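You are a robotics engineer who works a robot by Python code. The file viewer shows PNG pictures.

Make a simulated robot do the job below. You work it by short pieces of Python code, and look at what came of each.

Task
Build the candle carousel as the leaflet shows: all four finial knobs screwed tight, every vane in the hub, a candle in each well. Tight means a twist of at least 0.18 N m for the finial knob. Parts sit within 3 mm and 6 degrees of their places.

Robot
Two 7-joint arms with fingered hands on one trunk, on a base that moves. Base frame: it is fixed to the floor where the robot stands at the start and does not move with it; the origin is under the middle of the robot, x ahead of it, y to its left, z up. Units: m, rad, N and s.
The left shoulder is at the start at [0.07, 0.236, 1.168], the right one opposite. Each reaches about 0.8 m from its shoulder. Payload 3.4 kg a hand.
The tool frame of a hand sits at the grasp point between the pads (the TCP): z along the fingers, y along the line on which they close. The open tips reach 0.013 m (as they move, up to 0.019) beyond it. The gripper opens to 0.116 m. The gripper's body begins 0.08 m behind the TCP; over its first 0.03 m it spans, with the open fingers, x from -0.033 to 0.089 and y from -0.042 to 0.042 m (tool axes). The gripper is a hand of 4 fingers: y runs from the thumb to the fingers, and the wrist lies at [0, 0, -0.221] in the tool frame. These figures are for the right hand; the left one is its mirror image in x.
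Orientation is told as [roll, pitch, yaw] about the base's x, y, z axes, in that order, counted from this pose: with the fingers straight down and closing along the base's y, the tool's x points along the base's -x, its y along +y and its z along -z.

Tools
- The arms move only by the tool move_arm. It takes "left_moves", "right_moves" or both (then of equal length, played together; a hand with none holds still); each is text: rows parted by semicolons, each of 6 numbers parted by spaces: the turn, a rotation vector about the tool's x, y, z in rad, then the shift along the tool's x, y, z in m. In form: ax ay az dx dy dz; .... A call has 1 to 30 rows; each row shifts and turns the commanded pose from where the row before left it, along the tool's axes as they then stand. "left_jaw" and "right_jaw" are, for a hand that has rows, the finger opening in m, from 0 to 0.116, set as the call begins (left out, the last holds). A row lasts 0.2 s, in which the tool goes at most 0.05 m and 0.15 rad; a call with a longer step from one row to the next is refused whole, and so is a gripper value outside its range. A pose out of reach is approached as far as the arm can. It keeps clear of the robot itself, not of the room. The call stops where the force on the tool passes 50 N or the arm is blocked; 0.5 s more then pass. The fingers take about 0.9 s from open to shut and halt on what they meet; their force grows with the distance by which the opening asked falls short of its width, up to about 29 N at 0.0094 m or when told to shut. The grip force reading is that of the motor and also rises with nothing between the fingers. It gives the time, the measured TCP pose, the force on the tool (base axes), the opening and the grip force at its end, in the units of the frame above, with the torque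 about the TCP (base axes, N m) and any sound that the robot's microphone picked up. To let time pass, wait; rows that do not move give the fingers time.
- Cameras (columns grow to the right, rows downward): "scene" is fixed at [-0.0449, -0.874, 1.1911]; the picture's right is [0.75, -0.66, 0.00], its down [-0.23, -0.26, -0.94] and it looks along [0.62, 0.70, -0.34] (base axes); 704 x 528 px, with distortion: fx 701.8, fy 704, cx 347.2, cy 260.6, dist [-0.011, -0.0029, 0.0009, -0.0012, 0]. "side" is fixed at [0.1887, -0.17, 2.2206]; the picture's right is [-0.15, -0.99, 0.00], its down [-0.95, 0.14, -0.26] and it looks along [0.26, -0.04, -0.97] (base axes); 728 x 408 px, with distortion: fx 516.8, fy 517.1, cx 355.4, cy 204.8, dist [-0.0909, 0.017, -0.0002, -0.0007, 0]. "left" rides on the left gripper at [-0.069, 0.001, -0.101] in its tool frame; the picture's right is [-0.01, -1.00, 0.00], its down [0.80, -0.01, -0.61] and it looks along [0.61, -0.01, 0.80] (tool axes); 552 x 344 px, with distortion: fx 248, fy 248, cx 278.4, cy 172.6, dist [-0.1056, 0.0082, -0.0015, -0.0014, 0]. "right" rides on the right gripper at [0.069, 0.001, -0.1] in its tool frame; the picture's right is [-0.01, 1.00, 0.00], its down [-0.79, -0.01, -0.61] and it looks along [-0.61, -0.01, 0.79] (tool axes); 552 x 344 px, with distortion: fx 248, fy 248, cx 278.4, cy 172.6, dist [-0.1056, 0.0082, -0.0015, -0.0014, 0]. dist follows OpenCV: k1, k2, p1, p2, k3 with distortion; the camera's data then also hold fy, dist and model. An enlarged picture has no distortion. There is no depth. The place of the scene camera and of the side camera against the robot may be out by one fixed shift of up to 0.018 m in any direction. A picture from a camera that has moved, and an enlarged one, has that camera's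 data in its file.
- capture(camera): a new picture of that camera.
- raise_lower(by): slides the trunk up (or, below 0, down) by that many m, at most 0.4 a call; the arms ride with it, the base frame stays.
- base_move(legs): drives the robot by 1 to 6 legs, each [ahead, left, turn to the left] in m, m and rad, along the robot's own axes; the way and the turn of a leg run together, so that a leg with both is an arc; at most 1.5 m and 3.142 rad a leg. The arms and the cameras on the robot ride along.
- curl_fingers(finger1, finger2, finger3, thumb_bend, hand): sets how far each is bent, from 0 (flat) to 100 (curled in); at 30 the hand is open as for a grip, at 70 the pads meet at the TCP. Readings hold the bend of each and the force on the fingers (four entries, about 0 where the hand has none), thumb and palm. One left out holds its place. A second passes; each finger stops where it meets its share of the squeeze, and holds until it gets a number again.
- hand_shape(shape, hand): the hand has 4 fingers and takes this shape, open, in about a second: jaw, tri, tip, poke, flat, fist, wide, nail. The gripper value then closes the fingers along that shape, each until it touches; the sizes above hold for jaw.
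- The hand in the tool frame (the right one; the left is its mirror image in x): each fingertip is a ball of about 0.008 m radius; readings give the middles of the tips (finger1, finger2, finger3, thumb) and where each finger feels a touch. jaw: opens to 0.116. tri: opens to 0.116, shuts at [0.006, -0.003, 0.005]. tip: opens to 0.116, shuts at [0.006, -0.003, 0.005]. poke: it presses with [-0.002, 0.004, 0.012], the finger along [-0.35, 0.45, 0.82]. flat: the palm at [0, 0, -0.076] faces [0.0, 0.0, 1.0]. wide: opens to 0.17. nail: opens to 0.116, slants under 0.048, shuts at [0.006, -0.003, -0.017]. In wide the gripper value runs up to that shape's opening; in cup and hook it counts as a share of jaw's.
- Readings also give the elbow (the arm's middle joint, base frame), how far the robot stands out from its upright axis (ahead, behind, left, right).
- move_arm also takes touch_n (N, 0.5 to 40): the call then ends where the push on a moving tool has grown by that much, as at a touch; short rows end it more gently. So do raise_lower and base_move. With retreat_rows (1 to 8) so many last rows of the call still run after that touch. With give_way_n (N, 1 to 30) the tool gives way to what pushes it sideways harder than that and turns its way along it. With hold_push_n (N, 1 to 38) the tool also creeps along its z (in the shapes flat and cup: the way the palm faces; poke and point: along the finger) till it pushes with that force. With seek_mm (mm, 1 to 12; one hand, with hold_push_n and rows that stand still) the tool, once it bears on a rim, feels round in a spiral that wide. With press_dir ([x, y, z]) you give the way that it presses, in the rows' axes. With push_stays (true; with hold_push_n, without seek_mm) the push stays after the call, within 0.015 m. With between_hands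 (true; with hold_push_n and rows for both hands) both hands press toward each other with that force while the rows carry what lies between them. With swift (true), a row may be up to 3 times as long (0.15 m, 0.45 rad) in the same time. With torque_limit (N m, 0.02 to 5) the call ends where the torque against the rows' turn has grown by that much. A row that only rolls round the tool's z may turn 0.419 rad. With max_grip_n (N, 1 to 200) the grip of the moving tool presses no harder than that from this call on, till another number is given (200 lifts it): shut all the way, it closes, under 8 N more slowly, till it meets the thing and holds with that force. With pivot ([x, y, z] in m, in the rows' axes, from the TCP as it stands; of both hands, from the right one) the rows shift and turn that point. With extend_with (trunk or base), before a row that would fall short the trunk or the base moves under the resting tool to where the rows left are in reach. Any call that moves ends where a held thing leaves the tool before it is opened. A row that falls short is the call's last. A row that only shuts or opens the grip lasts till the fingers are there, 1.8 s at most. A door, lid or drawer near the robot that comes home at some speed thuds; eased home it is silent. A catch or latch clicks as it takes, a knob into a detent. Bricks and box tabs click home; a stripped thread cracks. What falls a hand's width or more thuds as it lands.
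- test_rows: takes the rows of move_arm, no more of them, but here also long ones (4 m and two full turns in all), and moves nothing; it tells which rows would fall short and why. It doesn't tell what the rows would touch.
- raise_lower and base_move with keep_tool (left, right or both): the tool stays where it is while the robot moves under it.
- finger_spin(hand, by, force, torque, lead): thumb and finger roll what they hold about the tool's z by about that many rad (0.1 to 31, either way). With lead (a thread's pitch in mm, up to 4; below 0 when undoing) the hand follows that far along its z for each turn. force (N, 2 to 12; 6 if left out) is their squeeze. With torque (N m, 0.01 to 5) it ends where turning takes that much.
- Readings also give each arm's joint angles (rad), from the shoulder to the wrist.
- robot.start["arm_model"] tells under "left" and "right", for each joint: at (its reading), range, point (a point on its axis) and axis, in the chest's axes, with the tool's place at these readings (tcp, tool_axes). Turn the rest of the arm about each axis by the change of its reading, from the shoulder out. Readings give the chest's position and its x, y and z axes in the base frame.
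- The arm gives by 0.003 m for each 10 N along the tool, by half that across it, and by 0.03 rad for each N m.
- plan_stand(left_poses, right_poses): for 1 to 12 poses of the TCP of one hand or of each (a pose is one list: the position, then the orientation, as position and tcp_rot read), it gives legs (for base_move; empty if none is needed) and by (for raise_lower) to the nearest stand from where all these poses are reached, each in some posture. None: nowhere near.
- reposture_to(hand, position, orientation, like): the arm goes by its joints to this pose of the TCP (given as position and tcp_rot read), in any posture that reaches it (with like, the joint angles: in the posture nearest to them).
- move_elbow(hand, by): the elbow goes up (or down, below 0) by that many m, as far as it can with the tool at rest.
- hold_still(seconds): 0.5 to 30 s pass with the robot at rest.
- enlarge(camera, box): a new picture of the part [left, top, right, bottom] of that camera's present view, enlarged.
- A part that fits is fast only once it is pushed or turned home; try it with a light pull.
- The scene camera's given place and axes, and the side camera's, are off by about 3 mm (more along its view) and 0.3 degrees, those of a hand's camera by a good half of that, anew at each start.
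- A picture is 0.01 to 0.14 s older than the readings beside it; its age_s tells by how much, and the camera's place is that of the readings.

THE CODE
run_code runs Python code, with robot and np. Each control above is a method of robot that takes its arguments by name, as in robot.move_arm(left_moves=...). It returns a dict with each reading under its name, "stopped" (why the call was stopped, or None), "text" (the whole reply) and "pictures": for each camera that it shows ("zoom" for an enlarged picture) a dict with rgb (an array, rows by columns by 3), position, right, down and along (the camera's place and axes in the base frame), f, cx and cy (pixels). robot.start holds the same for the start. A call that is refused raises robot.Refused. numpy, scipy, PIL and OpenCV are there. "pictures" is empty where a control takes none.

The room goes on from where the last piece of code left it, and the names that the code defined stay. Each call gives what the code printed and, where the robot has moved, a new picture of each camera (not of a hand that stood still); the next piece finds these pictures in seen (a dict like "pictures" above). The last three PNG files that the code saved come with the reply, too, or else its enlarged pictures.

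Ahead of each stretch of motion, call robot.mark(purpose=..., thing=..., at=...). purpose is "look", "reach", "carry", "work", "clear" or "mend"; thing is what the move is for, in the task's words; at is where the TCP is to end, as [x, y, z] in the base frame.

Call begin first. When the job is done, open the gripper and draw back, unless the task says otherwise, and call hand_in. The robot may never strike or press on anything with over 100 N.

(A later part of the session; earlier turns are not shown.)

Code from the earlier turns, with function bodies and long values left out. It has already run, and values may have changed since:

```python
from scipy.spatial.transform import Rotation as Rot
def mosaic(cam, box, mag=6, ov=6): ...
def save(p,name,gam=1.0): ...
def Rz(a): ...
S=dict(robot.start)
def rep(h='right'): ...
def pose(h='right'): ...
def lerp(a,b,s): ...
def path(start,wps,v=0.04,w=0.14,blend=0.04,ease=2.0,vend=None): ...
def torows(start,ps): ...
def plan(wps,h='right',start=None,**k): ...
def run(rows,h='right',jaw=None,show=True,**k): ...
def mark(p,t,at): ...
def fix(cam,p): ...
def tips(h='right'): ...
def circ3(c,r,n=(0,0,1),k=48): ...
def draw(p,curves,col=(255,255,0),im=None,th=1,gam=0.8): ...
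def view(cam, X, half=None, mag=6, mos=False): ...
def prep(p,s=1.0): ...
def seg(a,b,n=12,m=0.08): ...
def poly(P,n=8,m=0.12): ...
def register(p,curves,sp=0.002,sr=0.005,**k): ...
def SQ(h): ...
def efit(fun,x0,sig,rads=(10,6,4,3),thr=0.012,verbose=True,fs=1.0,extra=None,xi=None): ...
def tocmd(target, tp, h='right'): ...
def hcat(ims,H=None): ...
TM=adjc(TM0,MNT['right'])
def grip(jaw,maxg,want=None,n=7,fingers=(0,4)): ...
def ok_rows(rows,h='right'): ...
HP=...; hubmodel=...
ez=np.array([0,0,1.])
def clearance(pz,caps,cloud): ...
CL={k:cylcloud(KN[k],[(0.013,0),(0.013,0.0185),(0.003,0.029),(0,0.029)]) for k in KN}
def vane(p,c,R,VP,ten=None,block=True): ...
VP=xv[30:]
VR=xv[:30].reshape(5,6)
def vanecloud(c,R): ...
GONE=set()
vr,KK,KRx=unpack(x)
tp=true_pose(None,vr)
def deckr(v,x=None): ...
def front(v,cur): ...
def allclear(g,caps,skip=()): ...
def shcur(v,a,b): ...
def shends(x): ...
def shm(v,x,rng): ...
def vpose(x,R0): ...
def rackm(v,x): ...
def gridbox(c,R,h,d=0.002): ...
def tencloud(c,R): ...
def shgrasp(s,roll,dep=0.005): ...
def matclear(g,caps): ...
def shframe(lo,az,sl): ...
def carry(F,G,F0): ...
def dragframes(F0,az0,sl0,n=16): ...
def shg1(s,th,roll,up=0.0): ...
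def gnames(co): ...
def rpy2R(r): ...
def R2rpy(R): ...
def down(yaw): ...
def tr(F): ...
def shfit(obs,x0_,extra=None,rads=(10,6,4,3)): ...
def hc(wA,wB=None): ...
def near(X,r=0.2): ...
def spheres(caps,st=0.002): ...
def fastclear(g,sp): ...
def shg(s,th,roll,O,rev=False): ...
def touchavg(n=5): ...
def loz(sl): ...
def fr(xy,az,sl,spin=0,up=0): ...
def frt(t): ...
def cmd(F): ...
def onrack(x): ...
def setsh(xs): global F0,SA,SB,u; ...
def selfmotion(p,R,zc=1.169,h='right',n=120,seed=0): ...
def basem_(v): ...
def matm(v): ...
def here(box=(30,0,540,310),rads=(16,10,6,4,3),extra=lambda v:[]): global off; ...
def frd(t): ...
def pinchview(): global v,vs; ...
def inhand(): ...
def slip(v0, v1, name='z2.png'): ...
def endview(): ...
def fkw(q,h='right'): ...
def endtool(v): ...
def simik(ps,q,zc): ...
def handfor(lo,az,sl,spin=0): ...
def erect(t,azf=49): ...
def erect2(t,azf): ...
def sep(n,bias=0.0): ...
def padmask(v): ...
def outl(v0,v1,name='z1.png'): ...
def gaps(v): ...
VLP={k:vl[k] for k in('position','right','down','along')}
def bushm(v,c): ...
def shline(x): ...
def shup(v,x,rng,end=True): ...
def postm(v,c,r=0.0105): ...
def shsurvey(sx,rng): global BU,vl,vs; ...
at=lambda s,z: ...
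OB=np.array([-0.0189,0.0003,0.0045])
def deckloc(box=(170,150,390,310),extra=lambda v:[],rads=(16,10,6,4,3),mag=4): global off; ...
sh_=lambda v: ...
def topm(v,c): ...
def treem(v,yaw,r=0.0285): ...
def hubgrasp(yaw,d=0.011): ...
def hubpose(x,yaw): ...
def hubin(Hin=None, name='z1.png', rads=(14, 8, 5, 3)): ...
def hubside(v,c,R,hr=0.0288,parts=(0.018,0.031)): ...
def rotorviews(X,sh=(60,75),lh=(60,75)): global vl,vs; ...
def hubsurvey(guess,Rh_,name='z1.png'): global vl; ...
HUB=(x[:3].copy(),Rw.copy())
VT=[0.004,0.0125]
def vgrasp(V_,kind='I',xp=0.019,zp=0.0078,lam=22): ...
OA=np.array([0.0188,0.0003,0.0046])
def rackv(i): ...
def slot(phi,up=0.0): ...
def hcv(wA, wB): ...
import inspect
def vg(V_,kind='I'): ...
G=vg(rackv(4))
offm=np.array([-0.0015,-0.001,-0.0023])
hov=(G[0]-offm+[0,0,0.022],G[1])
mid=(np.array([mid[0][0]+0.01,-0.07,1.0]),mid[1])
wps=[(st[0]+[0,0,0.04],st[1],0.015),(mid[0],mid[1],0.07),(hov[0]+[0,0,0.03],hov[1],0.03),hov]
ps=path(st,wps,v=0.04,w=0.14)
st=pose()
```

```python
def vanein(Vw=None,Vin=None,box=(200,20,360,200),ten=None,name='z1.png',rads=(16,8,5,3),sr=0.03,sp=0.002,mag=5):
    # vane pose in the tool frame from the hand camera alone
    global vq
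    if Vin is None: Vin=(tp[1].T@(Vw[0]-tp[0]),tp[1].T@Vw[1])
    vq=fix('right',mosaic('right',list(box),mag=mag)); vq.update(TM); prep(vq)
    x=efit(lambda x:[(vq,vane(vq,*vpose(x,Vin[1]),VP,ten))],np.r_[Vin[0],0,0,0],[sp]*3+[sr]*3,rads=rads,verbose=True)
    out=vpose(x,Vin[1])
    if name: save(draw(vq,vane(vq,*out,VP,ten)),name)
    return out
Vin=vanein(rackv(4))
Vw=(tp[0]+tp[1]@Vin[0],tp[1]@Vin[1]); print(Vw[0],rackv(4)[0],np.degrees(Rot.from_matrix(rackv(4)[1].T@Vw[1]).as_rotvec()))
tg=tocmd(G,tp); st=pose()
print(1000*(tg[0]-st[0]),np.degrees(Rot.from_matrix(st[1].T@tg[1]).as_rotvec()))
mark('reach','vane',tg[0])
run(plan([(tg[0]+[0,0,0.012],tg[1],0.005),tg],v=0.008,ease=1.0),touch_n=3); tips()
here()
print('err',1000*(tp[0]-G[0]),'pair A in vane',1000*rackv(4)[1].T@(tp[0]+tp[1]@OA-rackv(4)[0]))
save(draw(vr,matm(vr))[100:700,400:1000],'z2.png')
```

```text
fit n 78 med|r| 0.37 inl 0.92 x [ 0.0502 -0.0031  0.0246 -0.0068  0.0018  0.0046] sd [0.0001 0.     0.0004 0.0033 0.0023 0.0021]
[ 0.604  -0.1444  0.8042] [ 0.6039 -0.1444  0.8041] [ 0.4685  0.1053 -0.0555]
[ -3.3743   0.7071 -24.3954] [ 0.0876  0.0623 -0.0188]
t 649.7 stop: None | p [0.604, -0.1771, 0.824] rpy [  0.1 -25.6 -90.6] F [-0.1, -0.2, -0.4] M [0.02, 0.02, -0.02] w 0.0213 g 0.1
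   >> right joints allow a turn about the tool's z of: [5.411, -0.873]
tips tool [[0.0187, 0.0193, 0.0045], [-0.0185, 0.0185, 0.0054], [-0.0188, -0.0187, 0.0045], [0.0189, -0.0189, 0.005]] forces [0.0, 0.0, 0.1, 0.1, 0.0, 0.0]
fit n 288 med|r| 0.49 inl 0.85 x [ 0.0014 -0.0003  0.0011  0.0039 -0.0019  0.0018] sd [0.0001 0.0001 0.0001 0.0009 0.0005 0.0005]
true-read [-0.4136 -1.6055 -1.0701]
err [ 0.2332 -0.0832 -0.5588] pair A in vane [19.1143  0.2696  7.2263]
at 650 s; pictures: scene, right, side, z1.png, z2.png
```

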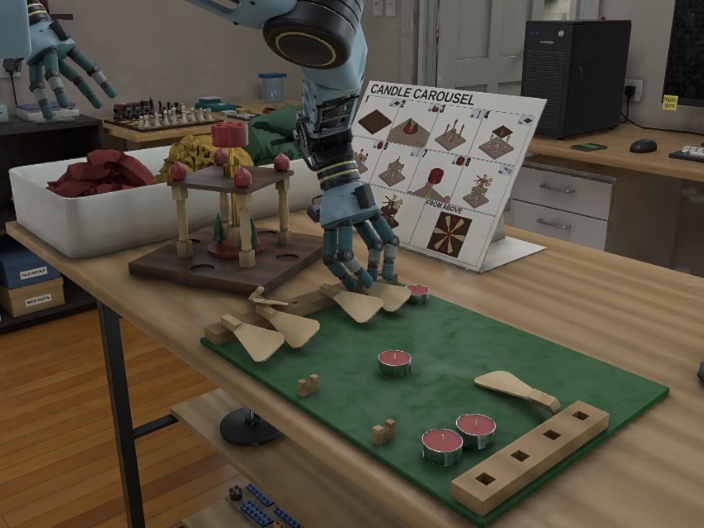

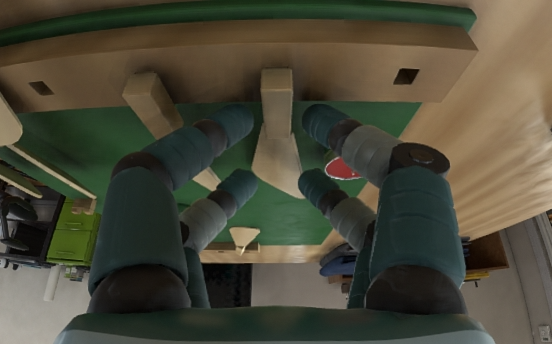

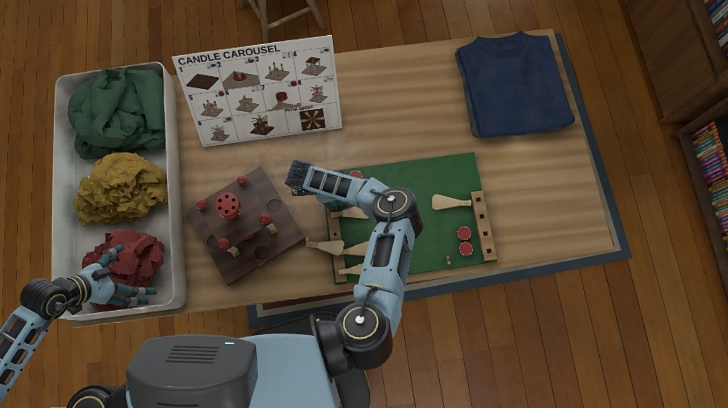

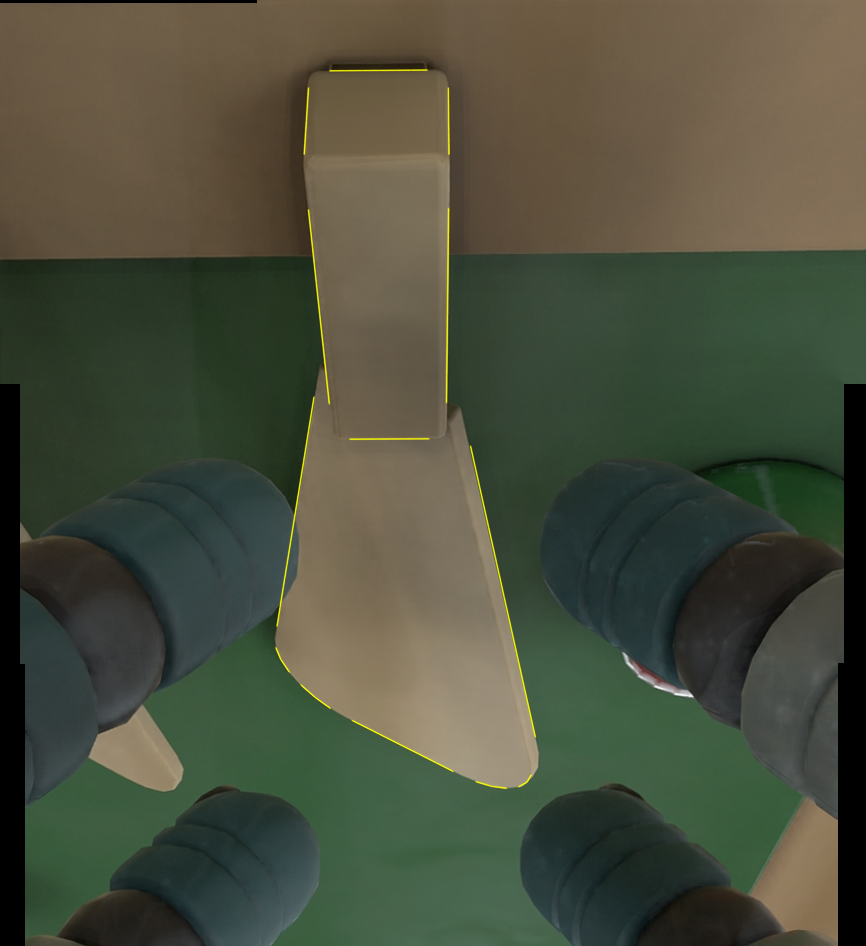

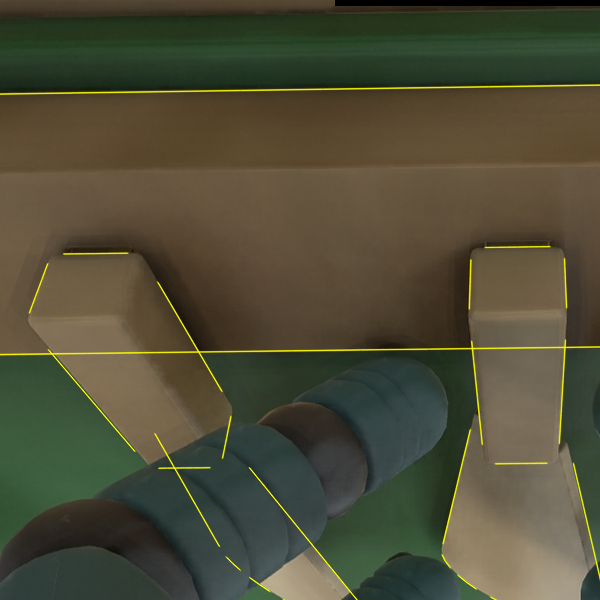

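```python
grip(0.004,14,n=6)
touchavg(1) if False else None
print(S.get('right_touch'))
here()
Vin=vanein(rackv(4),box=(200,40,360,220))
Vw=(tp[0]+tp[1]@Vin[0],tp[1]@Vin[1]); print(Vw[0],rackv(4)[0],np.degrees(Rot.from_matrix(rackv(4)[1].T@Vw[1]).as_rotvec()))
print('pair A in vane',1000*Vin[1].T@(OA-Vin[0]))
```

```text
t 651.9 stop: None | p [0.604, -0.1771, 0.824] rpy [  0.1 -25.4 -90.6] F [-0.2, 0.6, -0.5] M [0.02, 0.01, -0.01] w 0.0101 g 14.1
   >> right joints allow a turn about the tool's z of: [5.411, -0.873]
tips tool [[0.0186, 0.0106, 0.0036], [-0.0193, 0.0064, 0.002], [-0.0188, -0.0054, 0.0014], [0.0185, -0.0107, 0.0036]] forces [11.6, 0.0, 0.0, 0.1, 11.7, 0.1]
[[0.0186, 0.0048, 0.0042], None, None, [0.0187, -0.0064, 0.0039]]
fit n 276 med|r| 0.62 inl 0.77 x [-0.0006 -0.0001  0.0002  0.0009 -0.003   0.0034] sd [0.0001 0.0001 0.0001 0.0011 0.0005 0.0005]
true-read [-0.5202 -1.6107 -0.9455]
fit n 49 med|r| 0.27 inl 0.92 x [0.0394 0.0002 0.0006 0.0068 0.0005 0.001 ] sd [0.0001 0.0001 0.0003 0.0058 0.0024 0.0036]
[ 0.604  -0.1434  0.8056] [ 0.6039 -0.1444  0.8041] [-0.3228  0.0263 -0.2297]
pair A in vane [20.1802  0.132   5.8239]
at 652 s; pictures: scene, right, side, z1.png
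```

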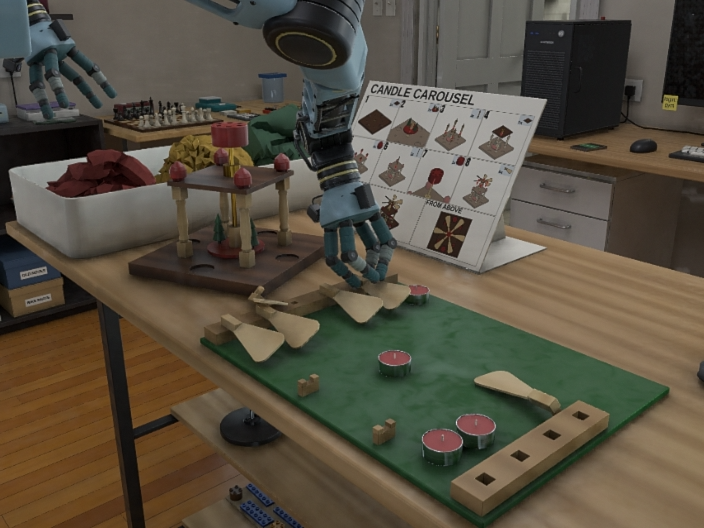

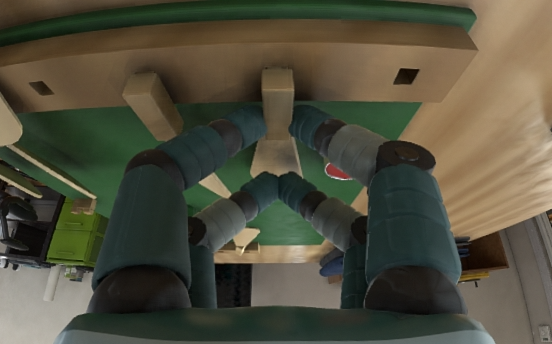

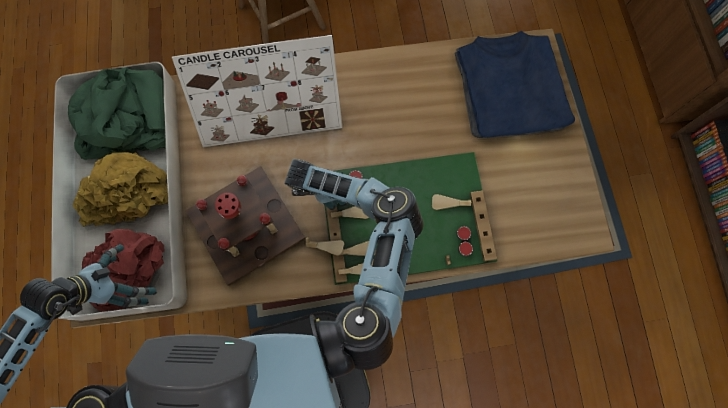

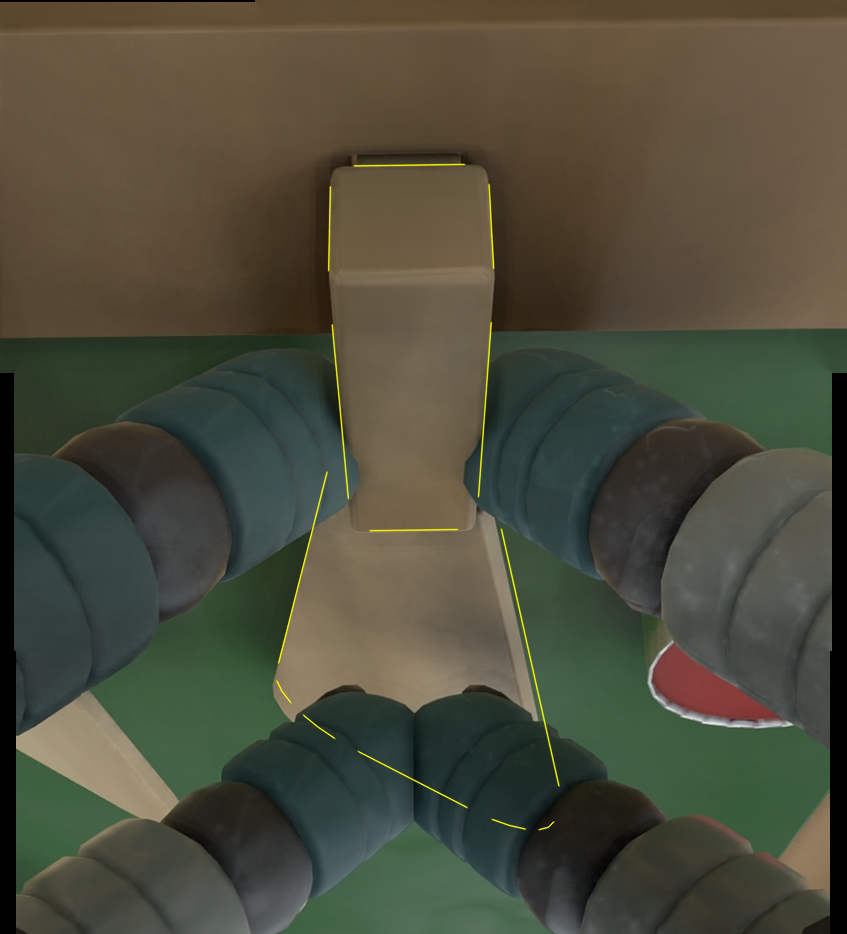

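```python
st=pose(); Vin0=Vin
mark('carry','vane',slot(293)[0])
run(plan([(st[0]+[0,0,0.024],st[1])],v=0.006,ease=1.0),touch_n=5); tips()
Vin=vanein(Vin=Vin0,box=(200,30,360,200),ten=VT,sr=0.06)
print(1000*(Vin[0]-Vin0[0]),np.degrees(Rot.from_matrix(Vin0[1].T@Vin[1]).as_rotvec()))
v_=view('scene',pose()[0],half=(60,45)); save(v_['rgb'],'z2.png')
```

```text
t 653.5 stop: None | p [0.6023, -0.177, 0.8477] rpy [  0.1 -25.4 -90.6] F [0.3, -0.6, 0.3] M [-0.01, -0.01, -0.05] w 0.01 g 14.2
   >> right joints allow a turn about the tool's z of: [5.411, -0.873]
tips tool [[0.0186, 0.0106, 0.0036], [-0.0193, 0.0064, 0.002], [-0.0188, -0.0054, 0.0014], [0.0185, -0.0107, 0.0036]] forces [11.7, 0.0, 0.0, 0.0, 11.8, 0.0]
fit n 66 med|r| 0.59 inl 0.88 x [ 0.0392  0.0003  0.0011  0.0064 -0.0108  0.0076] sd [0.0001 0.     0.0003 0.003  0.0034 0.0019]
[-0.2132  0.076   0.5208] [-0.1215 -0.6151 -0.5623]
at 654 s; pictures: scene, right, side, z1.png, z2.png
```

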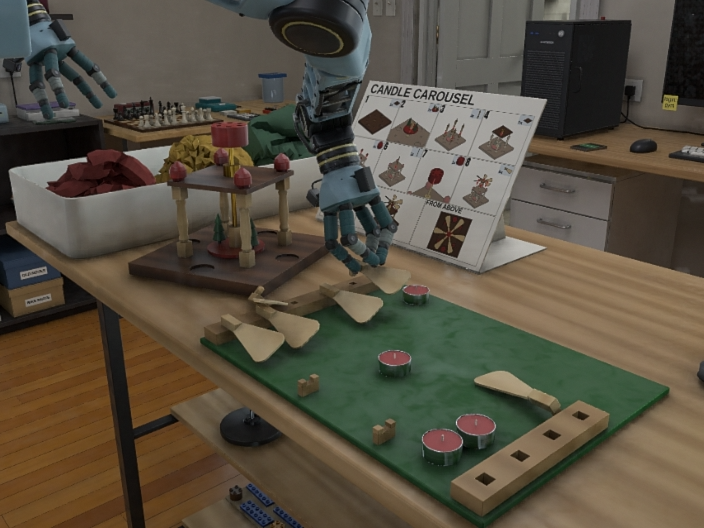

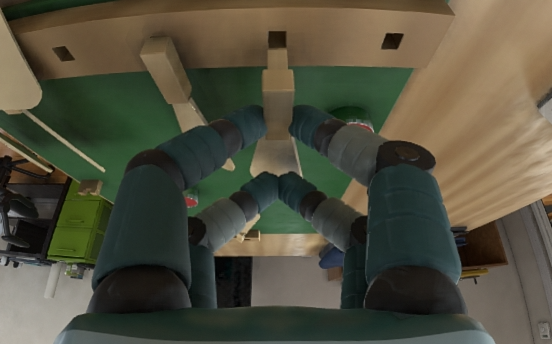

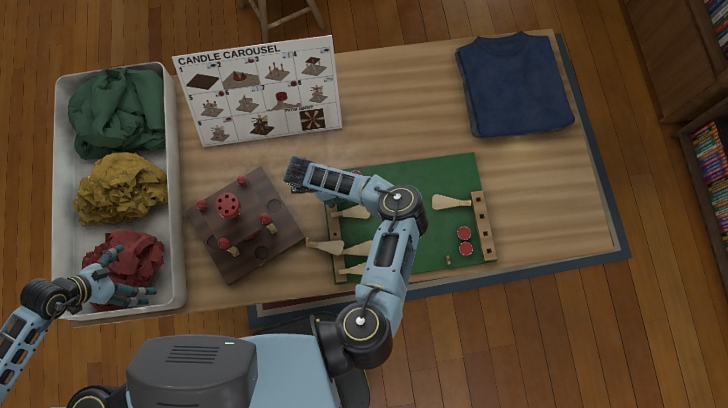

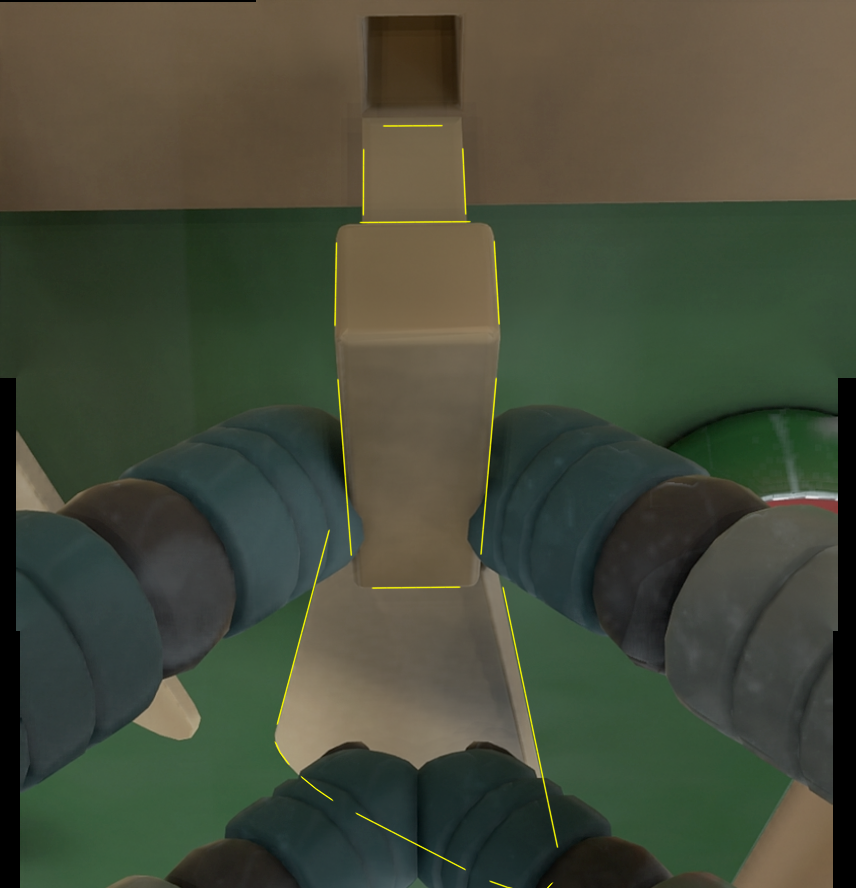

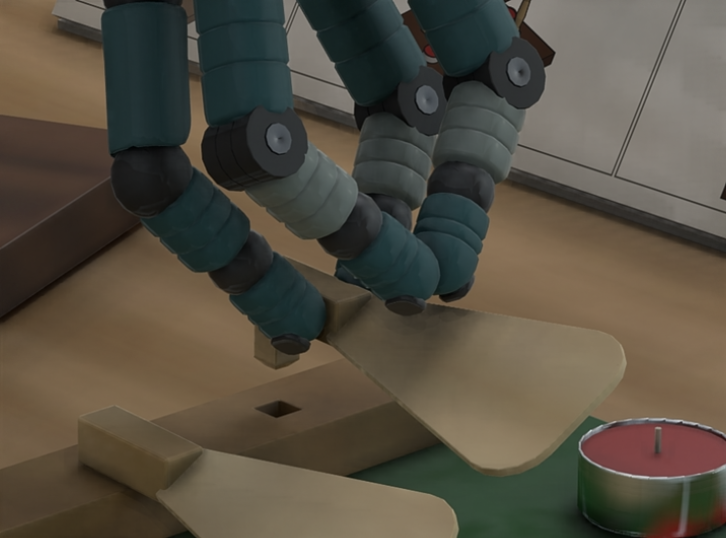

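```python
GONE.add('v4'); VT=[0.004,0.0132]
print(HP,HUB[0],np.degrees(R2rpy(HUB[1])) if False else np.degrees(np.arctan2(HUB[1][1,0],HUB[1][0,0])))
def hubtop(name='z1.png',rads=(10,6,4,3)):
    vt=view('side',HUB[0],half=(30,30)); prep(vt)
    V=rotorviews(HUB[0]-[0,0,0.02],lh=(75,70)); vl_=register(V[1],front(V[1],deckr(V[1])),sp=0.0003,sr=0.0008,rads=(8,5,3),verbose=False)
    f=lambda x:[(vt,hubmodel(x[:3],Rz(x[3]),HP)),(V[0],hubside(V[0],x[:3],Rz(x[3]),parts=(0.002,0.031))+hubmodel(x[:3],Rz(x[3]),HP)[1:]),(vl_,hubside(vl_,x[:3],Rz(x[3]),parts=(0.002,0.031)))]
    x=efit(f,np.r_[HUB[0],np.arctan2(HUB[1][1,0],HUB[1][0,0])],[0.002]*3+[0.1],rads=rads)
    save(hcat([draw(v,c,gam=0.7) for v,c in f(x)],600),name); return x
x=hubtop(); print(np.degrees(x[3]))
CL['hubup']=np.array([HUB[0]+[r*np.cos(a),r*np.sin(a),-z] for a in np.linspace(0,2*np.pi,60) for r,z in[(0.0288,0),(0.0288,0.01),(0.0288,0.02),(0.0288,0.032),(0.022,0),(0.015,0),(0.007,0)]])
```

```text
[0.019  0.0042 0.0288] [0.5639 0.1065 1.0118] -7.0
fit n 424 med|r| 0.44 inl 0.89 x [ 0.5639  0.107   1.0117 -0.0986] sd [0.0001 0.0001 0.     0.0042]
-5.648530089232154
at 654 s; pictures: none, as the robot has not moved
```

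```python
HUB=(x[:3].copy(),Rz(x[3]))
def hubyaw(): return np.degrees(np.arctan2(HUB[1][1,0],HUB[1][0,0]))
def toolfor(F,Vin): Q=F[1]@Vin[1].T; return (F[0]-Q@Vin[0],Q)
def vclear(g,Vin,skip=(),w=(0.010,0.002)):
    c,R_=g[0]+g[1]@Vin[0],g[1]@Vin[1]; pts=np.vstack([vanecloud(c,R_)[::3],tencloud(c,R_)[::2]])
    from scipy.spatial import cKDTree
    T_=cKDTree(pts); d={n:T_.query(v)[0].min() for n,v in CL.items() if n not in GONE and n not in skip}; o=sorted(d,key=d.get)[:2]
    return allclear(g,hc(*w),skip)[:2],[(n,round(float(1000*d[n]),1)) for n in o]
phi=hubyaw()+300
offh=np.array([-0.0004,0.0,-0.0016])
T1=toolfor(slot(phi,0.024),Vin); T1=(T1[0]-offh,T1[1]); st=pose()
wps=[(st[0]+[0,0,0.03],st[1],0.02),(np.array([0.60,-0.13,1.02]),lerp(st,T1,0.5)[1],0.06),(T1[0]+[0.003,-0.02,0.018],T1[1],0.025),T1]
ps=path(st,wps,v=0.04,w=0.12)
for p_ in ps: print(np.round(p_[0],3),vclear(p_,Vin))
print(ok_rows(torows(st,ps)))
```

```text
[ 0.602 -0.177  0.86 ] ([('rack', 35.5), ('v3', 37.8)], [('v3', 19.6), ('rack', 25.2)])
[ 0.602 -0.174  0.885] ([('v3', 56.8), ('rack', 59.9)], [('v3', 41.7), ('rack', 49.8)])
[ 0.602 -0.163  0.92 ] ([('knobs', 73.4), ('deck', 78.4)], [('v3', 77.5), ('rack', 85.2)])
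[ 0.601 -0.151  0.955] ([('knobs', 81.8), ('deck', 93.4)], [('v3', 113.8), ('rack', 120.7)])
[ 0.6   -0.137  0.989] ([('hubup', 91.0), ('knobs', 96.8)], [('knobs', 125.7), ('deck', 128.0)])
[ 0.599 -0.113  1.017] ([('hubup', 85.3), ('shaftup', 110.5)], [('knobs', 110.2), ('deck', 116.4)])
[ 0.597 -0.08   1.036] ([('hubup', 79.8), ('shaftup', 101.4)], [('knobs', 93.0), ('deck', 103.5)])
[ 0.595 -0.045  1.047] ([('hubup', 79.7), ('shaftup', 95.3)], [('knobs', 80.0), ('hubup', 87.0)])
[ 0.592 -0.01   1.058] ([('hubup', 73.6), ('knobs', 90.6)], [('hubup', 54.1), ('knobs', 78.5)])
[0.59  0.026 1.069] ([('hubup', 51.7), ('shaftup', 76.5)], [('hubup', 30.5), ('shaftup', 54.5)])
[0.588 0.049 1.064] ([('hubup', 35.4), ('shaftup', 57.9)], [('hubup', 20.2), ('shaftup', 35.8)])
[0.586 0.058 1.056] ([('hubup', 24.4), ('shaftup', 45.9)], [('hubup', 11.9), ('shaftup', 24.2)])
True
at 654 s; pictures: scene, side
```

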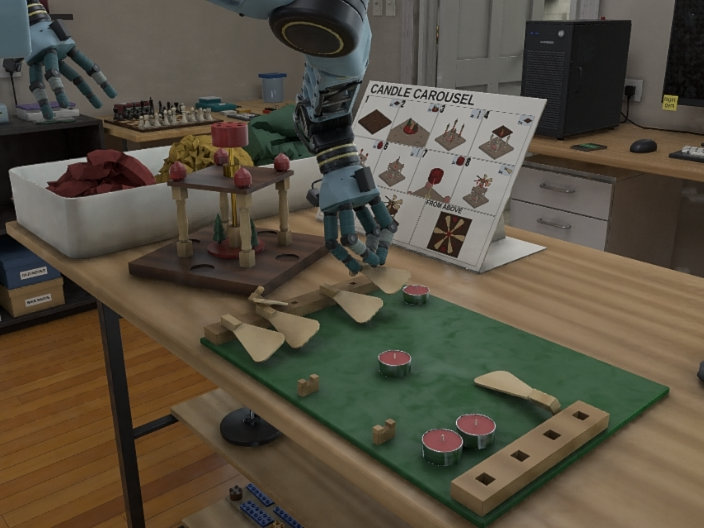

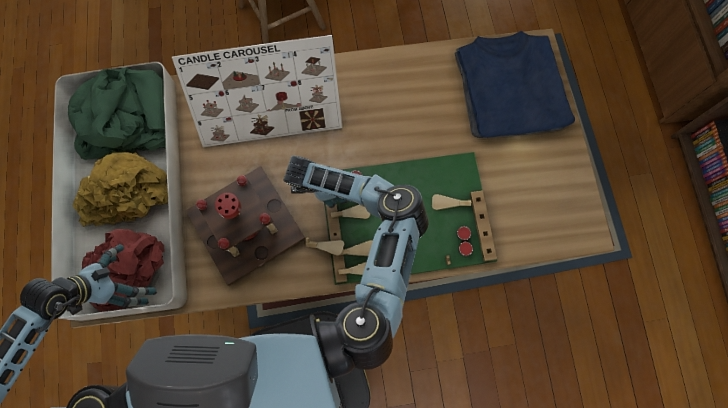

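```python
mark('carry','vane',toolfor(slot(phi,0.0),Vin)[0])
run(torows(st,ps)); tips()
FILLED=[]
def holes(c,R_,skip=()):
    hr,hw,rr=HP[:3]; cur=[circ3(c,rr,R_[:,2],k=40)]
    for j in range(6):
        if j not in skip: cur+=poly(c+(np.array([hr,0,0])+SQ(hw))@(R_@Rz(j*np.pi/3)).T,4,0.22)
    return cur
def hubscene(v,c,R_,skip=()):
    cur=holes(c,R_,list(FILLED)+list(skip))
    for j in FILLED: cur+=vane(v,c+R_@Rz(j*np.pi/3)@[0.019,0,0.0003],R_@Rz(j*np.pi/3),VP)
    return front(v,cur)
def meas(j,Vin_,box=(190,0,370,190),name='z1.png',rads=(24,12,6,4,3),ten=True,skip=(),guess=None,sv=0.03):
    # hub and vane in the tool frame
    global vq,Hin
    p,R_=pose(); p=p+offh
    H0=guess or (R_.T@(HUB[0]-p),R_.T@HUB[1])
    vq=fix('right',mosaic('right',list(box),mag=5)); vq.update(TM); prep(vq)
    xv=efit(lambda x:[(vq,vane(vq,*vpose(x,Vin_[1]),VP,VT if ten else None))],np.r_[Vin_[0],0,0,0],[0.0006]*3+[0.01,sv,0.015],rads=(12,6,4,3),verbose=False); V_=vpose(xv,Vin_[1])
    hp=lambda x:(x[:3],H0[1]@Rot.from_rotvec(x[3:]).as_matrix())
    xh=efit(lambda x:[(vq,hubscene(vq,*hp(x),skip))],np.r_[H0[0],0,0,0],[0.002]*3+[0.008,0.008,0.06],rads=rads); Hin=hp(xh)
    Rs=Hin[1]@Rz(j*np.pi/3); cs=Hin[0]+Rs@[0.019,0,0]
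    tipp=Rs.T@(V_[0]-V_[1][:,2]*0.0135-cs); org=Rs.T@(V_[0]-cs)
    print('tenon tip in slot',np.round(1000*tipp,2),'origin',np.round(1000*org,2),'rot',np.round(np.degrees(Rot.from_matrix(Rs.T@V_[1]).as_rotvec()),2),'| in-hand change',np.round(1000*(V_[0]-Vin_[0]),2),np.round(np.degrees(Rot.from_matrix(Vin_[1].T@V_[1]).as_rotvec()),2))
    if name: save(draw(vq,vane(vq,*V_,VP,VT if ten else None),col=(0,255,255),im=draw(vq,hubscene(vq,*Hin,skip))),name)
    return V_,(cs,Rs)
Vin,Sin=meas(5,Vin)
v_=view('scene',HUB[0]+[0,0,0.01],half=(60,45)); w_=view('left',HUB[0]+[0,0,0.01],half=(50,40),mag=6); save(hcat([v_['rgb'],w_['rgb']],650),'z2.png')
```

```text
t 656.4 stop: None | p [0.5864, 0.0572, 1.0573] rpy [  0.7 -26.6 -65.3] F [-0.3, -0.5, -0.4] M [0.01, 0.01, 0.01] w 0.01 g 13.6
   >> right joints allow a turn about the tool's z of: [5.236, -0.873]
tips tool [[0.0186, 0.0106, 0.0036], [-0.0193, 0.0064, 0.002], [-0.0188, -0.0054, 0.0014], [0.0193, -0.0113, 0.0032]] forces [11.6, 0.1, 0.0, 0.1, 11.6, 0.0]
fit n 59 med|r| 0.49 inl 0.95 x [ 0.0692 -0.0008  0.0158 -0.002   0.0018 -0.0035] sd [0.     0.0001 0.0002 0.0057 0.0058 0.004 ]
tenon tip in slot [ 1.4   1.24 13.02] origin [ 1.51  1.18 26.52] rot [ 0.26  0.45 -0.07] | in-hand change [-0.18  0.13  0.18] [ 0.16  0.45 -0.09]
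at 656 s; pictures: scene, right, side, z1.png, z2.png
```

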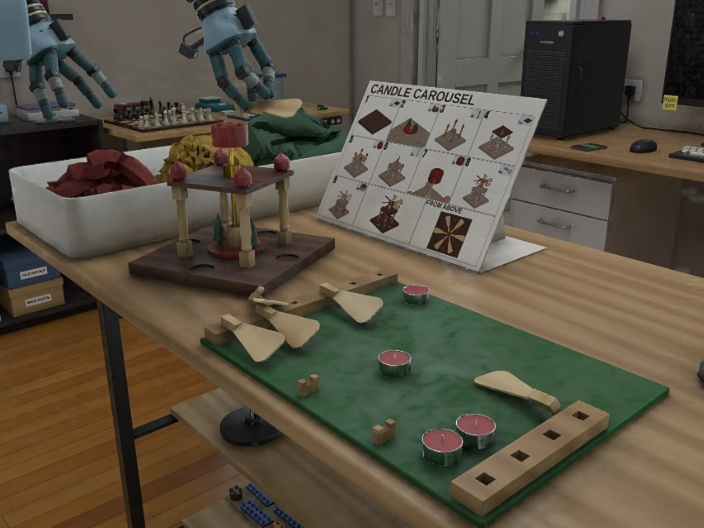

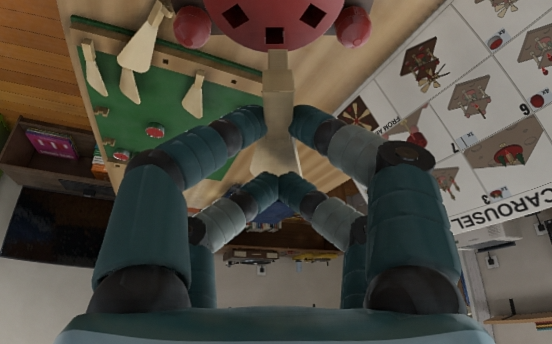

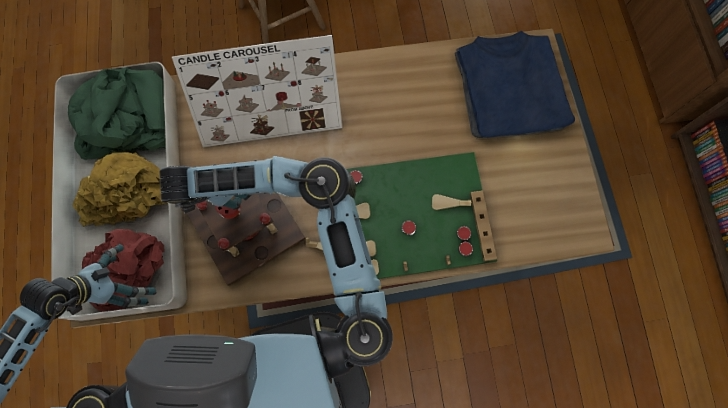

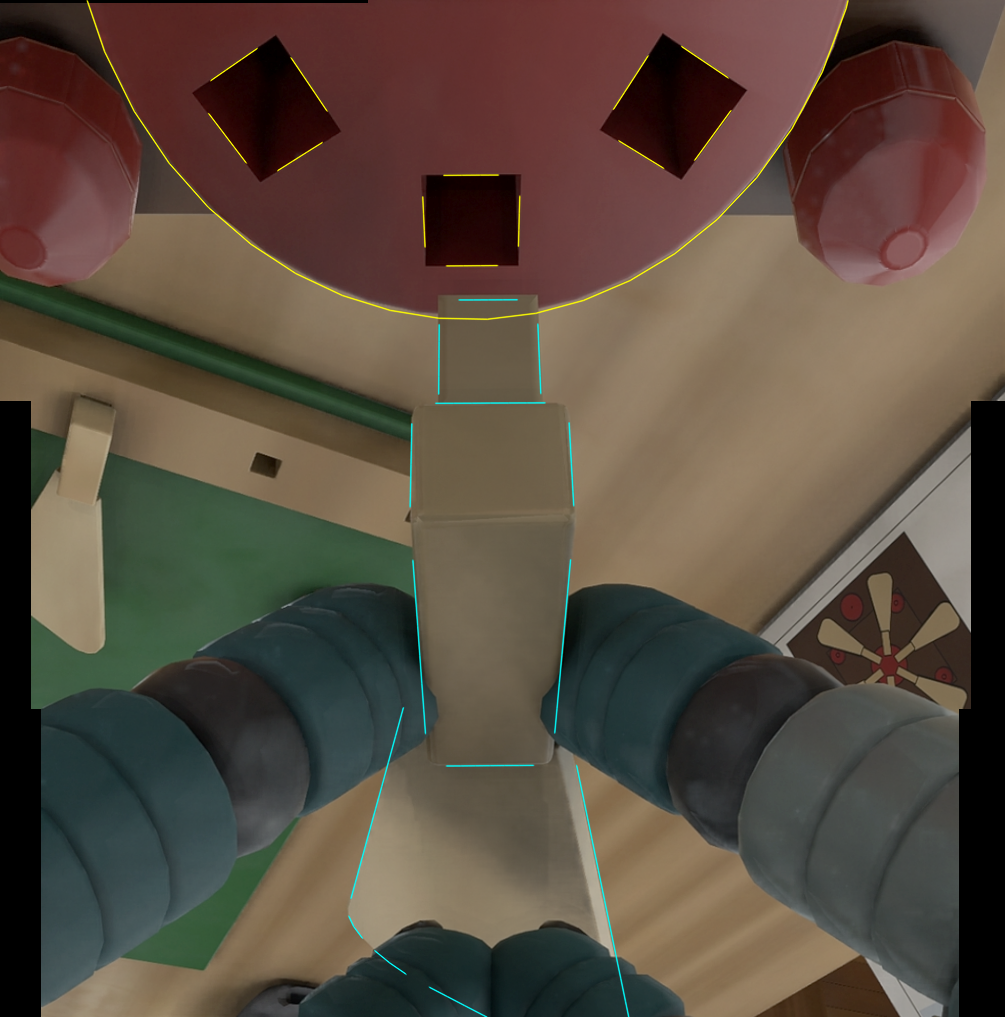

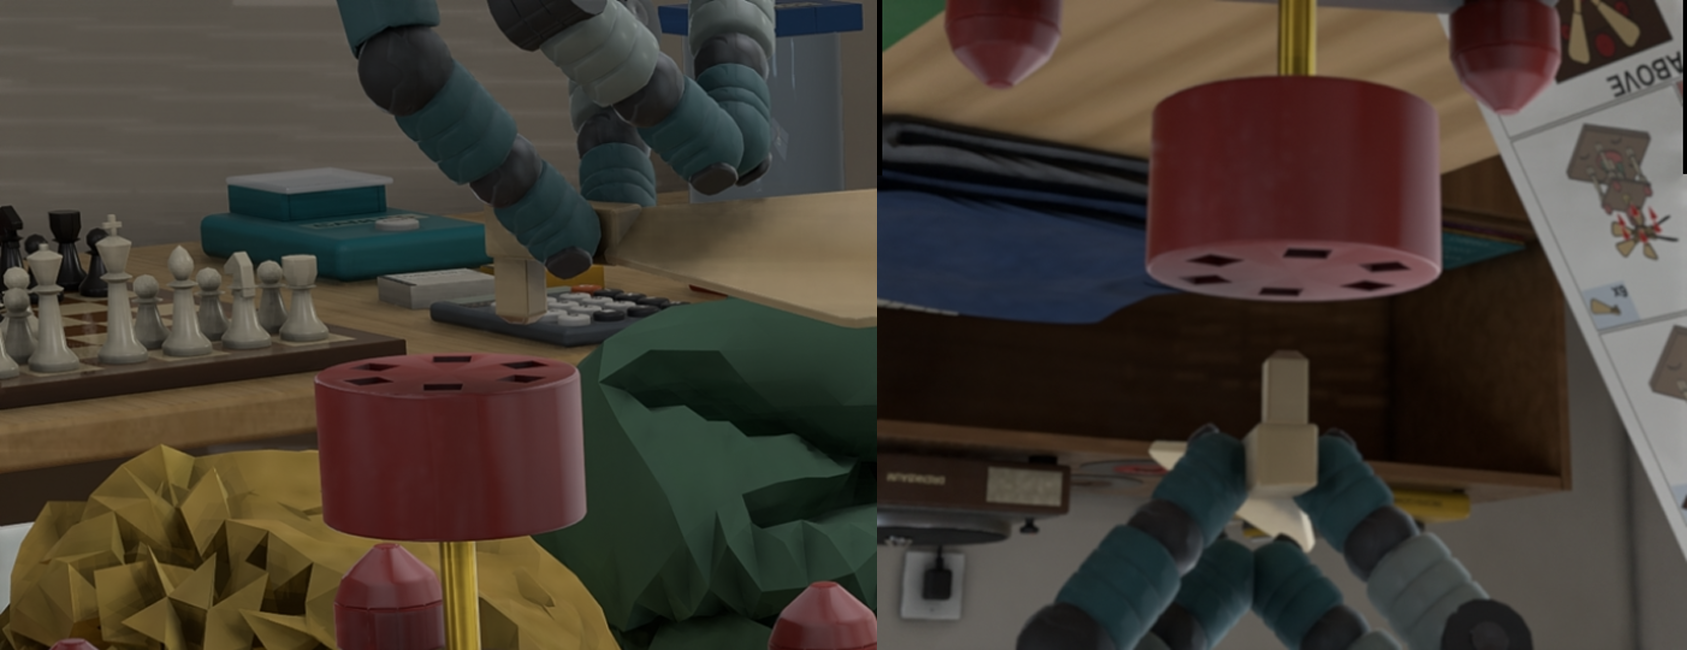

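```python
def goal(Vin_,Sin_,up,d=(0,0),rot=True):
    # reading that puts the vane 'up' over the slot (both given in the tool frame now)
    p,R_=pose(); cs,Rs=Sin_
    F=(p+R_@(cs+Rs@[d[0],d[1],up]),R_@(Rs if rot else Vin_[1]))
    return toolfor(F,Vin_)
tg=goal(Vin,Sin,0.0172)
run(plan([tg],v=0.004,ease=1.0),touch_n=2)
Vin,Sin=meas(5,Vin,rads=(12,6,4,3),skip=())
v_=view('scene',HUB[0]+[0,0,0.01],half=(60,45)); w_=view('left',HUB[0]+[0,0,0.01],half=(50,40),mag=6); save(hcat([v_['rgb'],w_['rgb']],650),'z2.png')
```

```text
t 657.7 stop: None | p [0.5864, 0.0593, 1.0491] rpy [  0.2 -26.6 -64.8] F [0.2, 0.6, -0.2] M [-0.01, 0.01, -0.01] w 0.01 g 14.3
   >> right joints allow a turn about the tool's z of: [5.236, -0.873]
fit n 59 med|r| 0.57 inl 0.9 x [0.0632 0.0009 0.0085 0.0042 0.0016 0.0015] sd [0.     0.0001 0.0001 0.0051 0.0057 0.0038]
tenon tip in slot [-1.47 -0.24  4.24] origin [-1.48 -0.18 17.74] rot [-0.27 -0.04 -0.09] | in-hand change [ 0.51  0.03 -0.68] [ 0.06 -0.12  0.02]
at 658 s; pictures: scene, right, side, z1.png, z2.png
```

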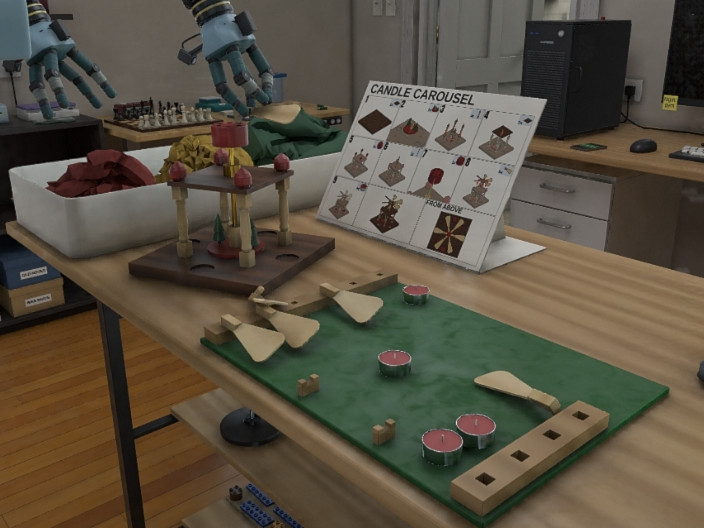

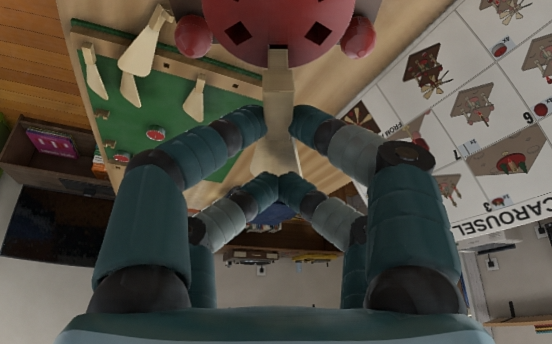

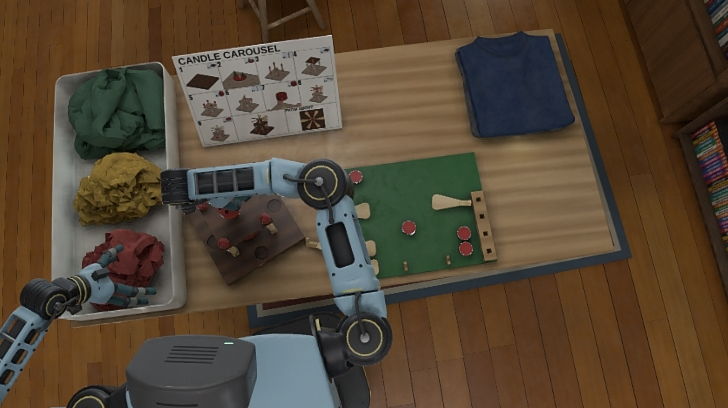

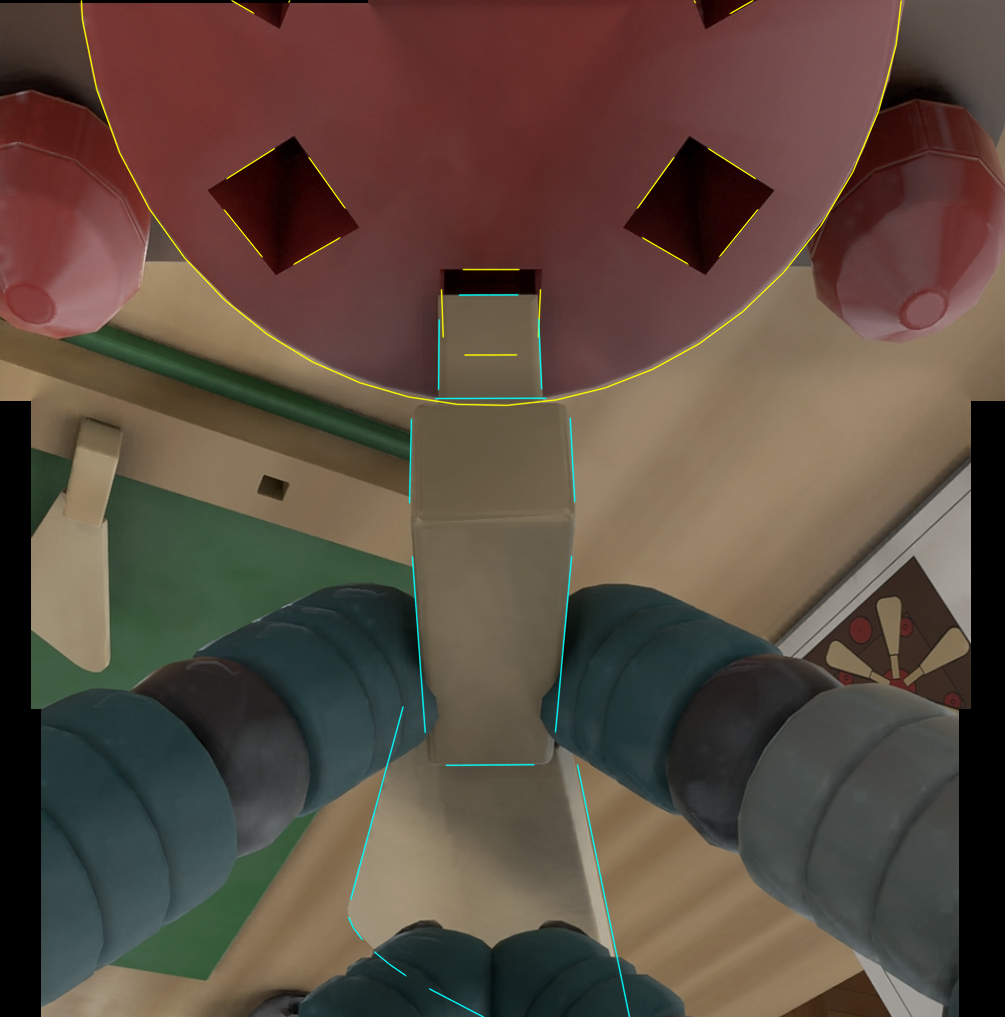

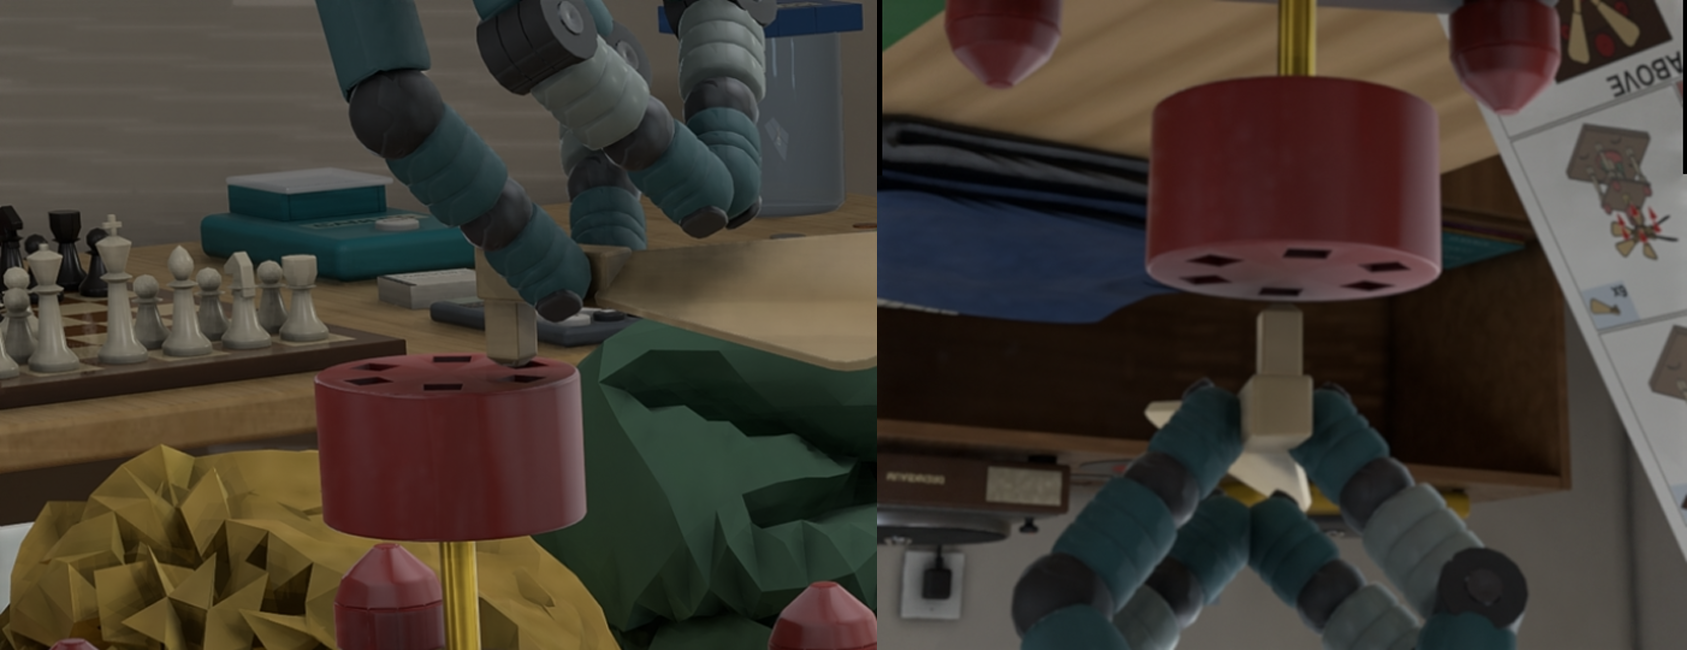

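```python
def tenonm(v,c,R_,z0=0.001,z1=0.0132):
    cur=[]; d=R_.T@(v['position']-c); cs=np.array([[1,1],[1,-1],[-1,-1],[-1,1.]])*0.0039
    a=np.array([np.cross(np.r_[d[:2],0],np.r_[q-d[:2],0])[2]/np.linalg.norm(q-d[:2]) for q in cs])
    idx=vis_idx(a) if False else (int(a.argmin()),int(a.argmax()))
    for i in idx: cur.append(seg(c+R_@np.r_[cs[i],-z0],c+R_@np.r_[cs[i],-z1],8,0.03))
    return cur
def cross(j,Vin_,Sin_,zr=(0.006,0.012),name='z2.png',cams=('scene','left'),blk=False):
    p,R_=pose(); rel=(Sin_[1].T@(Vin_[0]-Sin_[0]),Sin_[1].T@Vin_[1]); ims=[]; A=[];b=[]
    for cam in cams:
        v=view(cam,HUB[0]+[0,0,0.004],half=(40,32),mag=6)
        if cam=='left': v['blur']=1.5; v.update(VLP)
        prep(v,v.get('blur',1.0))
        r_=np.cross(HUB[0]-v['position'],ez); r_/=np.linalg.norm(r_)
        hm=lambda x:hubside(v,HUB[0]+x[0]*r_+x[1]*ez,HUB[1],parts=(0.002,0.031))+(holes(HUB[0]+x[0]*r_+x[1]*ez,HUB[1],FILLED+[j])[1:])
        xh=efit(lambda x:[(v,hm(x))],[0,0],[0.002]*2,rads=(10,5,3),verbose=False)
        Rs=HUB[1]@Rz(j*np.pi/3); cs=HUB[0]+xh[0]*r_+xh[1]*ez+Rs@[0.019,0,0]; c0=cs+Rs@rel[0]; Rv=Rs@rel[1]
        tm=lambda x:tenonm(v,c0+x[0]*r_,Rv,*zr)
        xv=efit(lambda x:[(v,tm(x))],[0],[0.002],rads=(7,4,3),verbose=False,thr=0.006)
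        lat=(c0+xv[0]*r_-Rv[:,2]*0.0135-cs)@r_
        print(cam,'dir in slot',np.round(Rs.T@r_,2)[:2],'tip lateral',round(1000*lat,2),'(hand cam says',round(1000*(lat-xv[0]),2),') hub shift',np.round(1000*xh,2))
        ims.append(draw(v,tm(xv),col=(0,255,255),im=draw(v,hm(xh),gam=0.7)))
    if name: save(hcat(ims,700),name)
cross(5,Vin,Sin)
```

```text
scene dir in slot [0.83 0.55] tip lateral -1.35 (hand cam says -1.36 ) hub shift [-0.36  0.07]
left dir in slot [ 0.14 -0.99] tip lateral 0.11 (hand cam says 0.03 ) hub shift [ 0.81 -0.05]
at 658 s; pictures: z2.png
```

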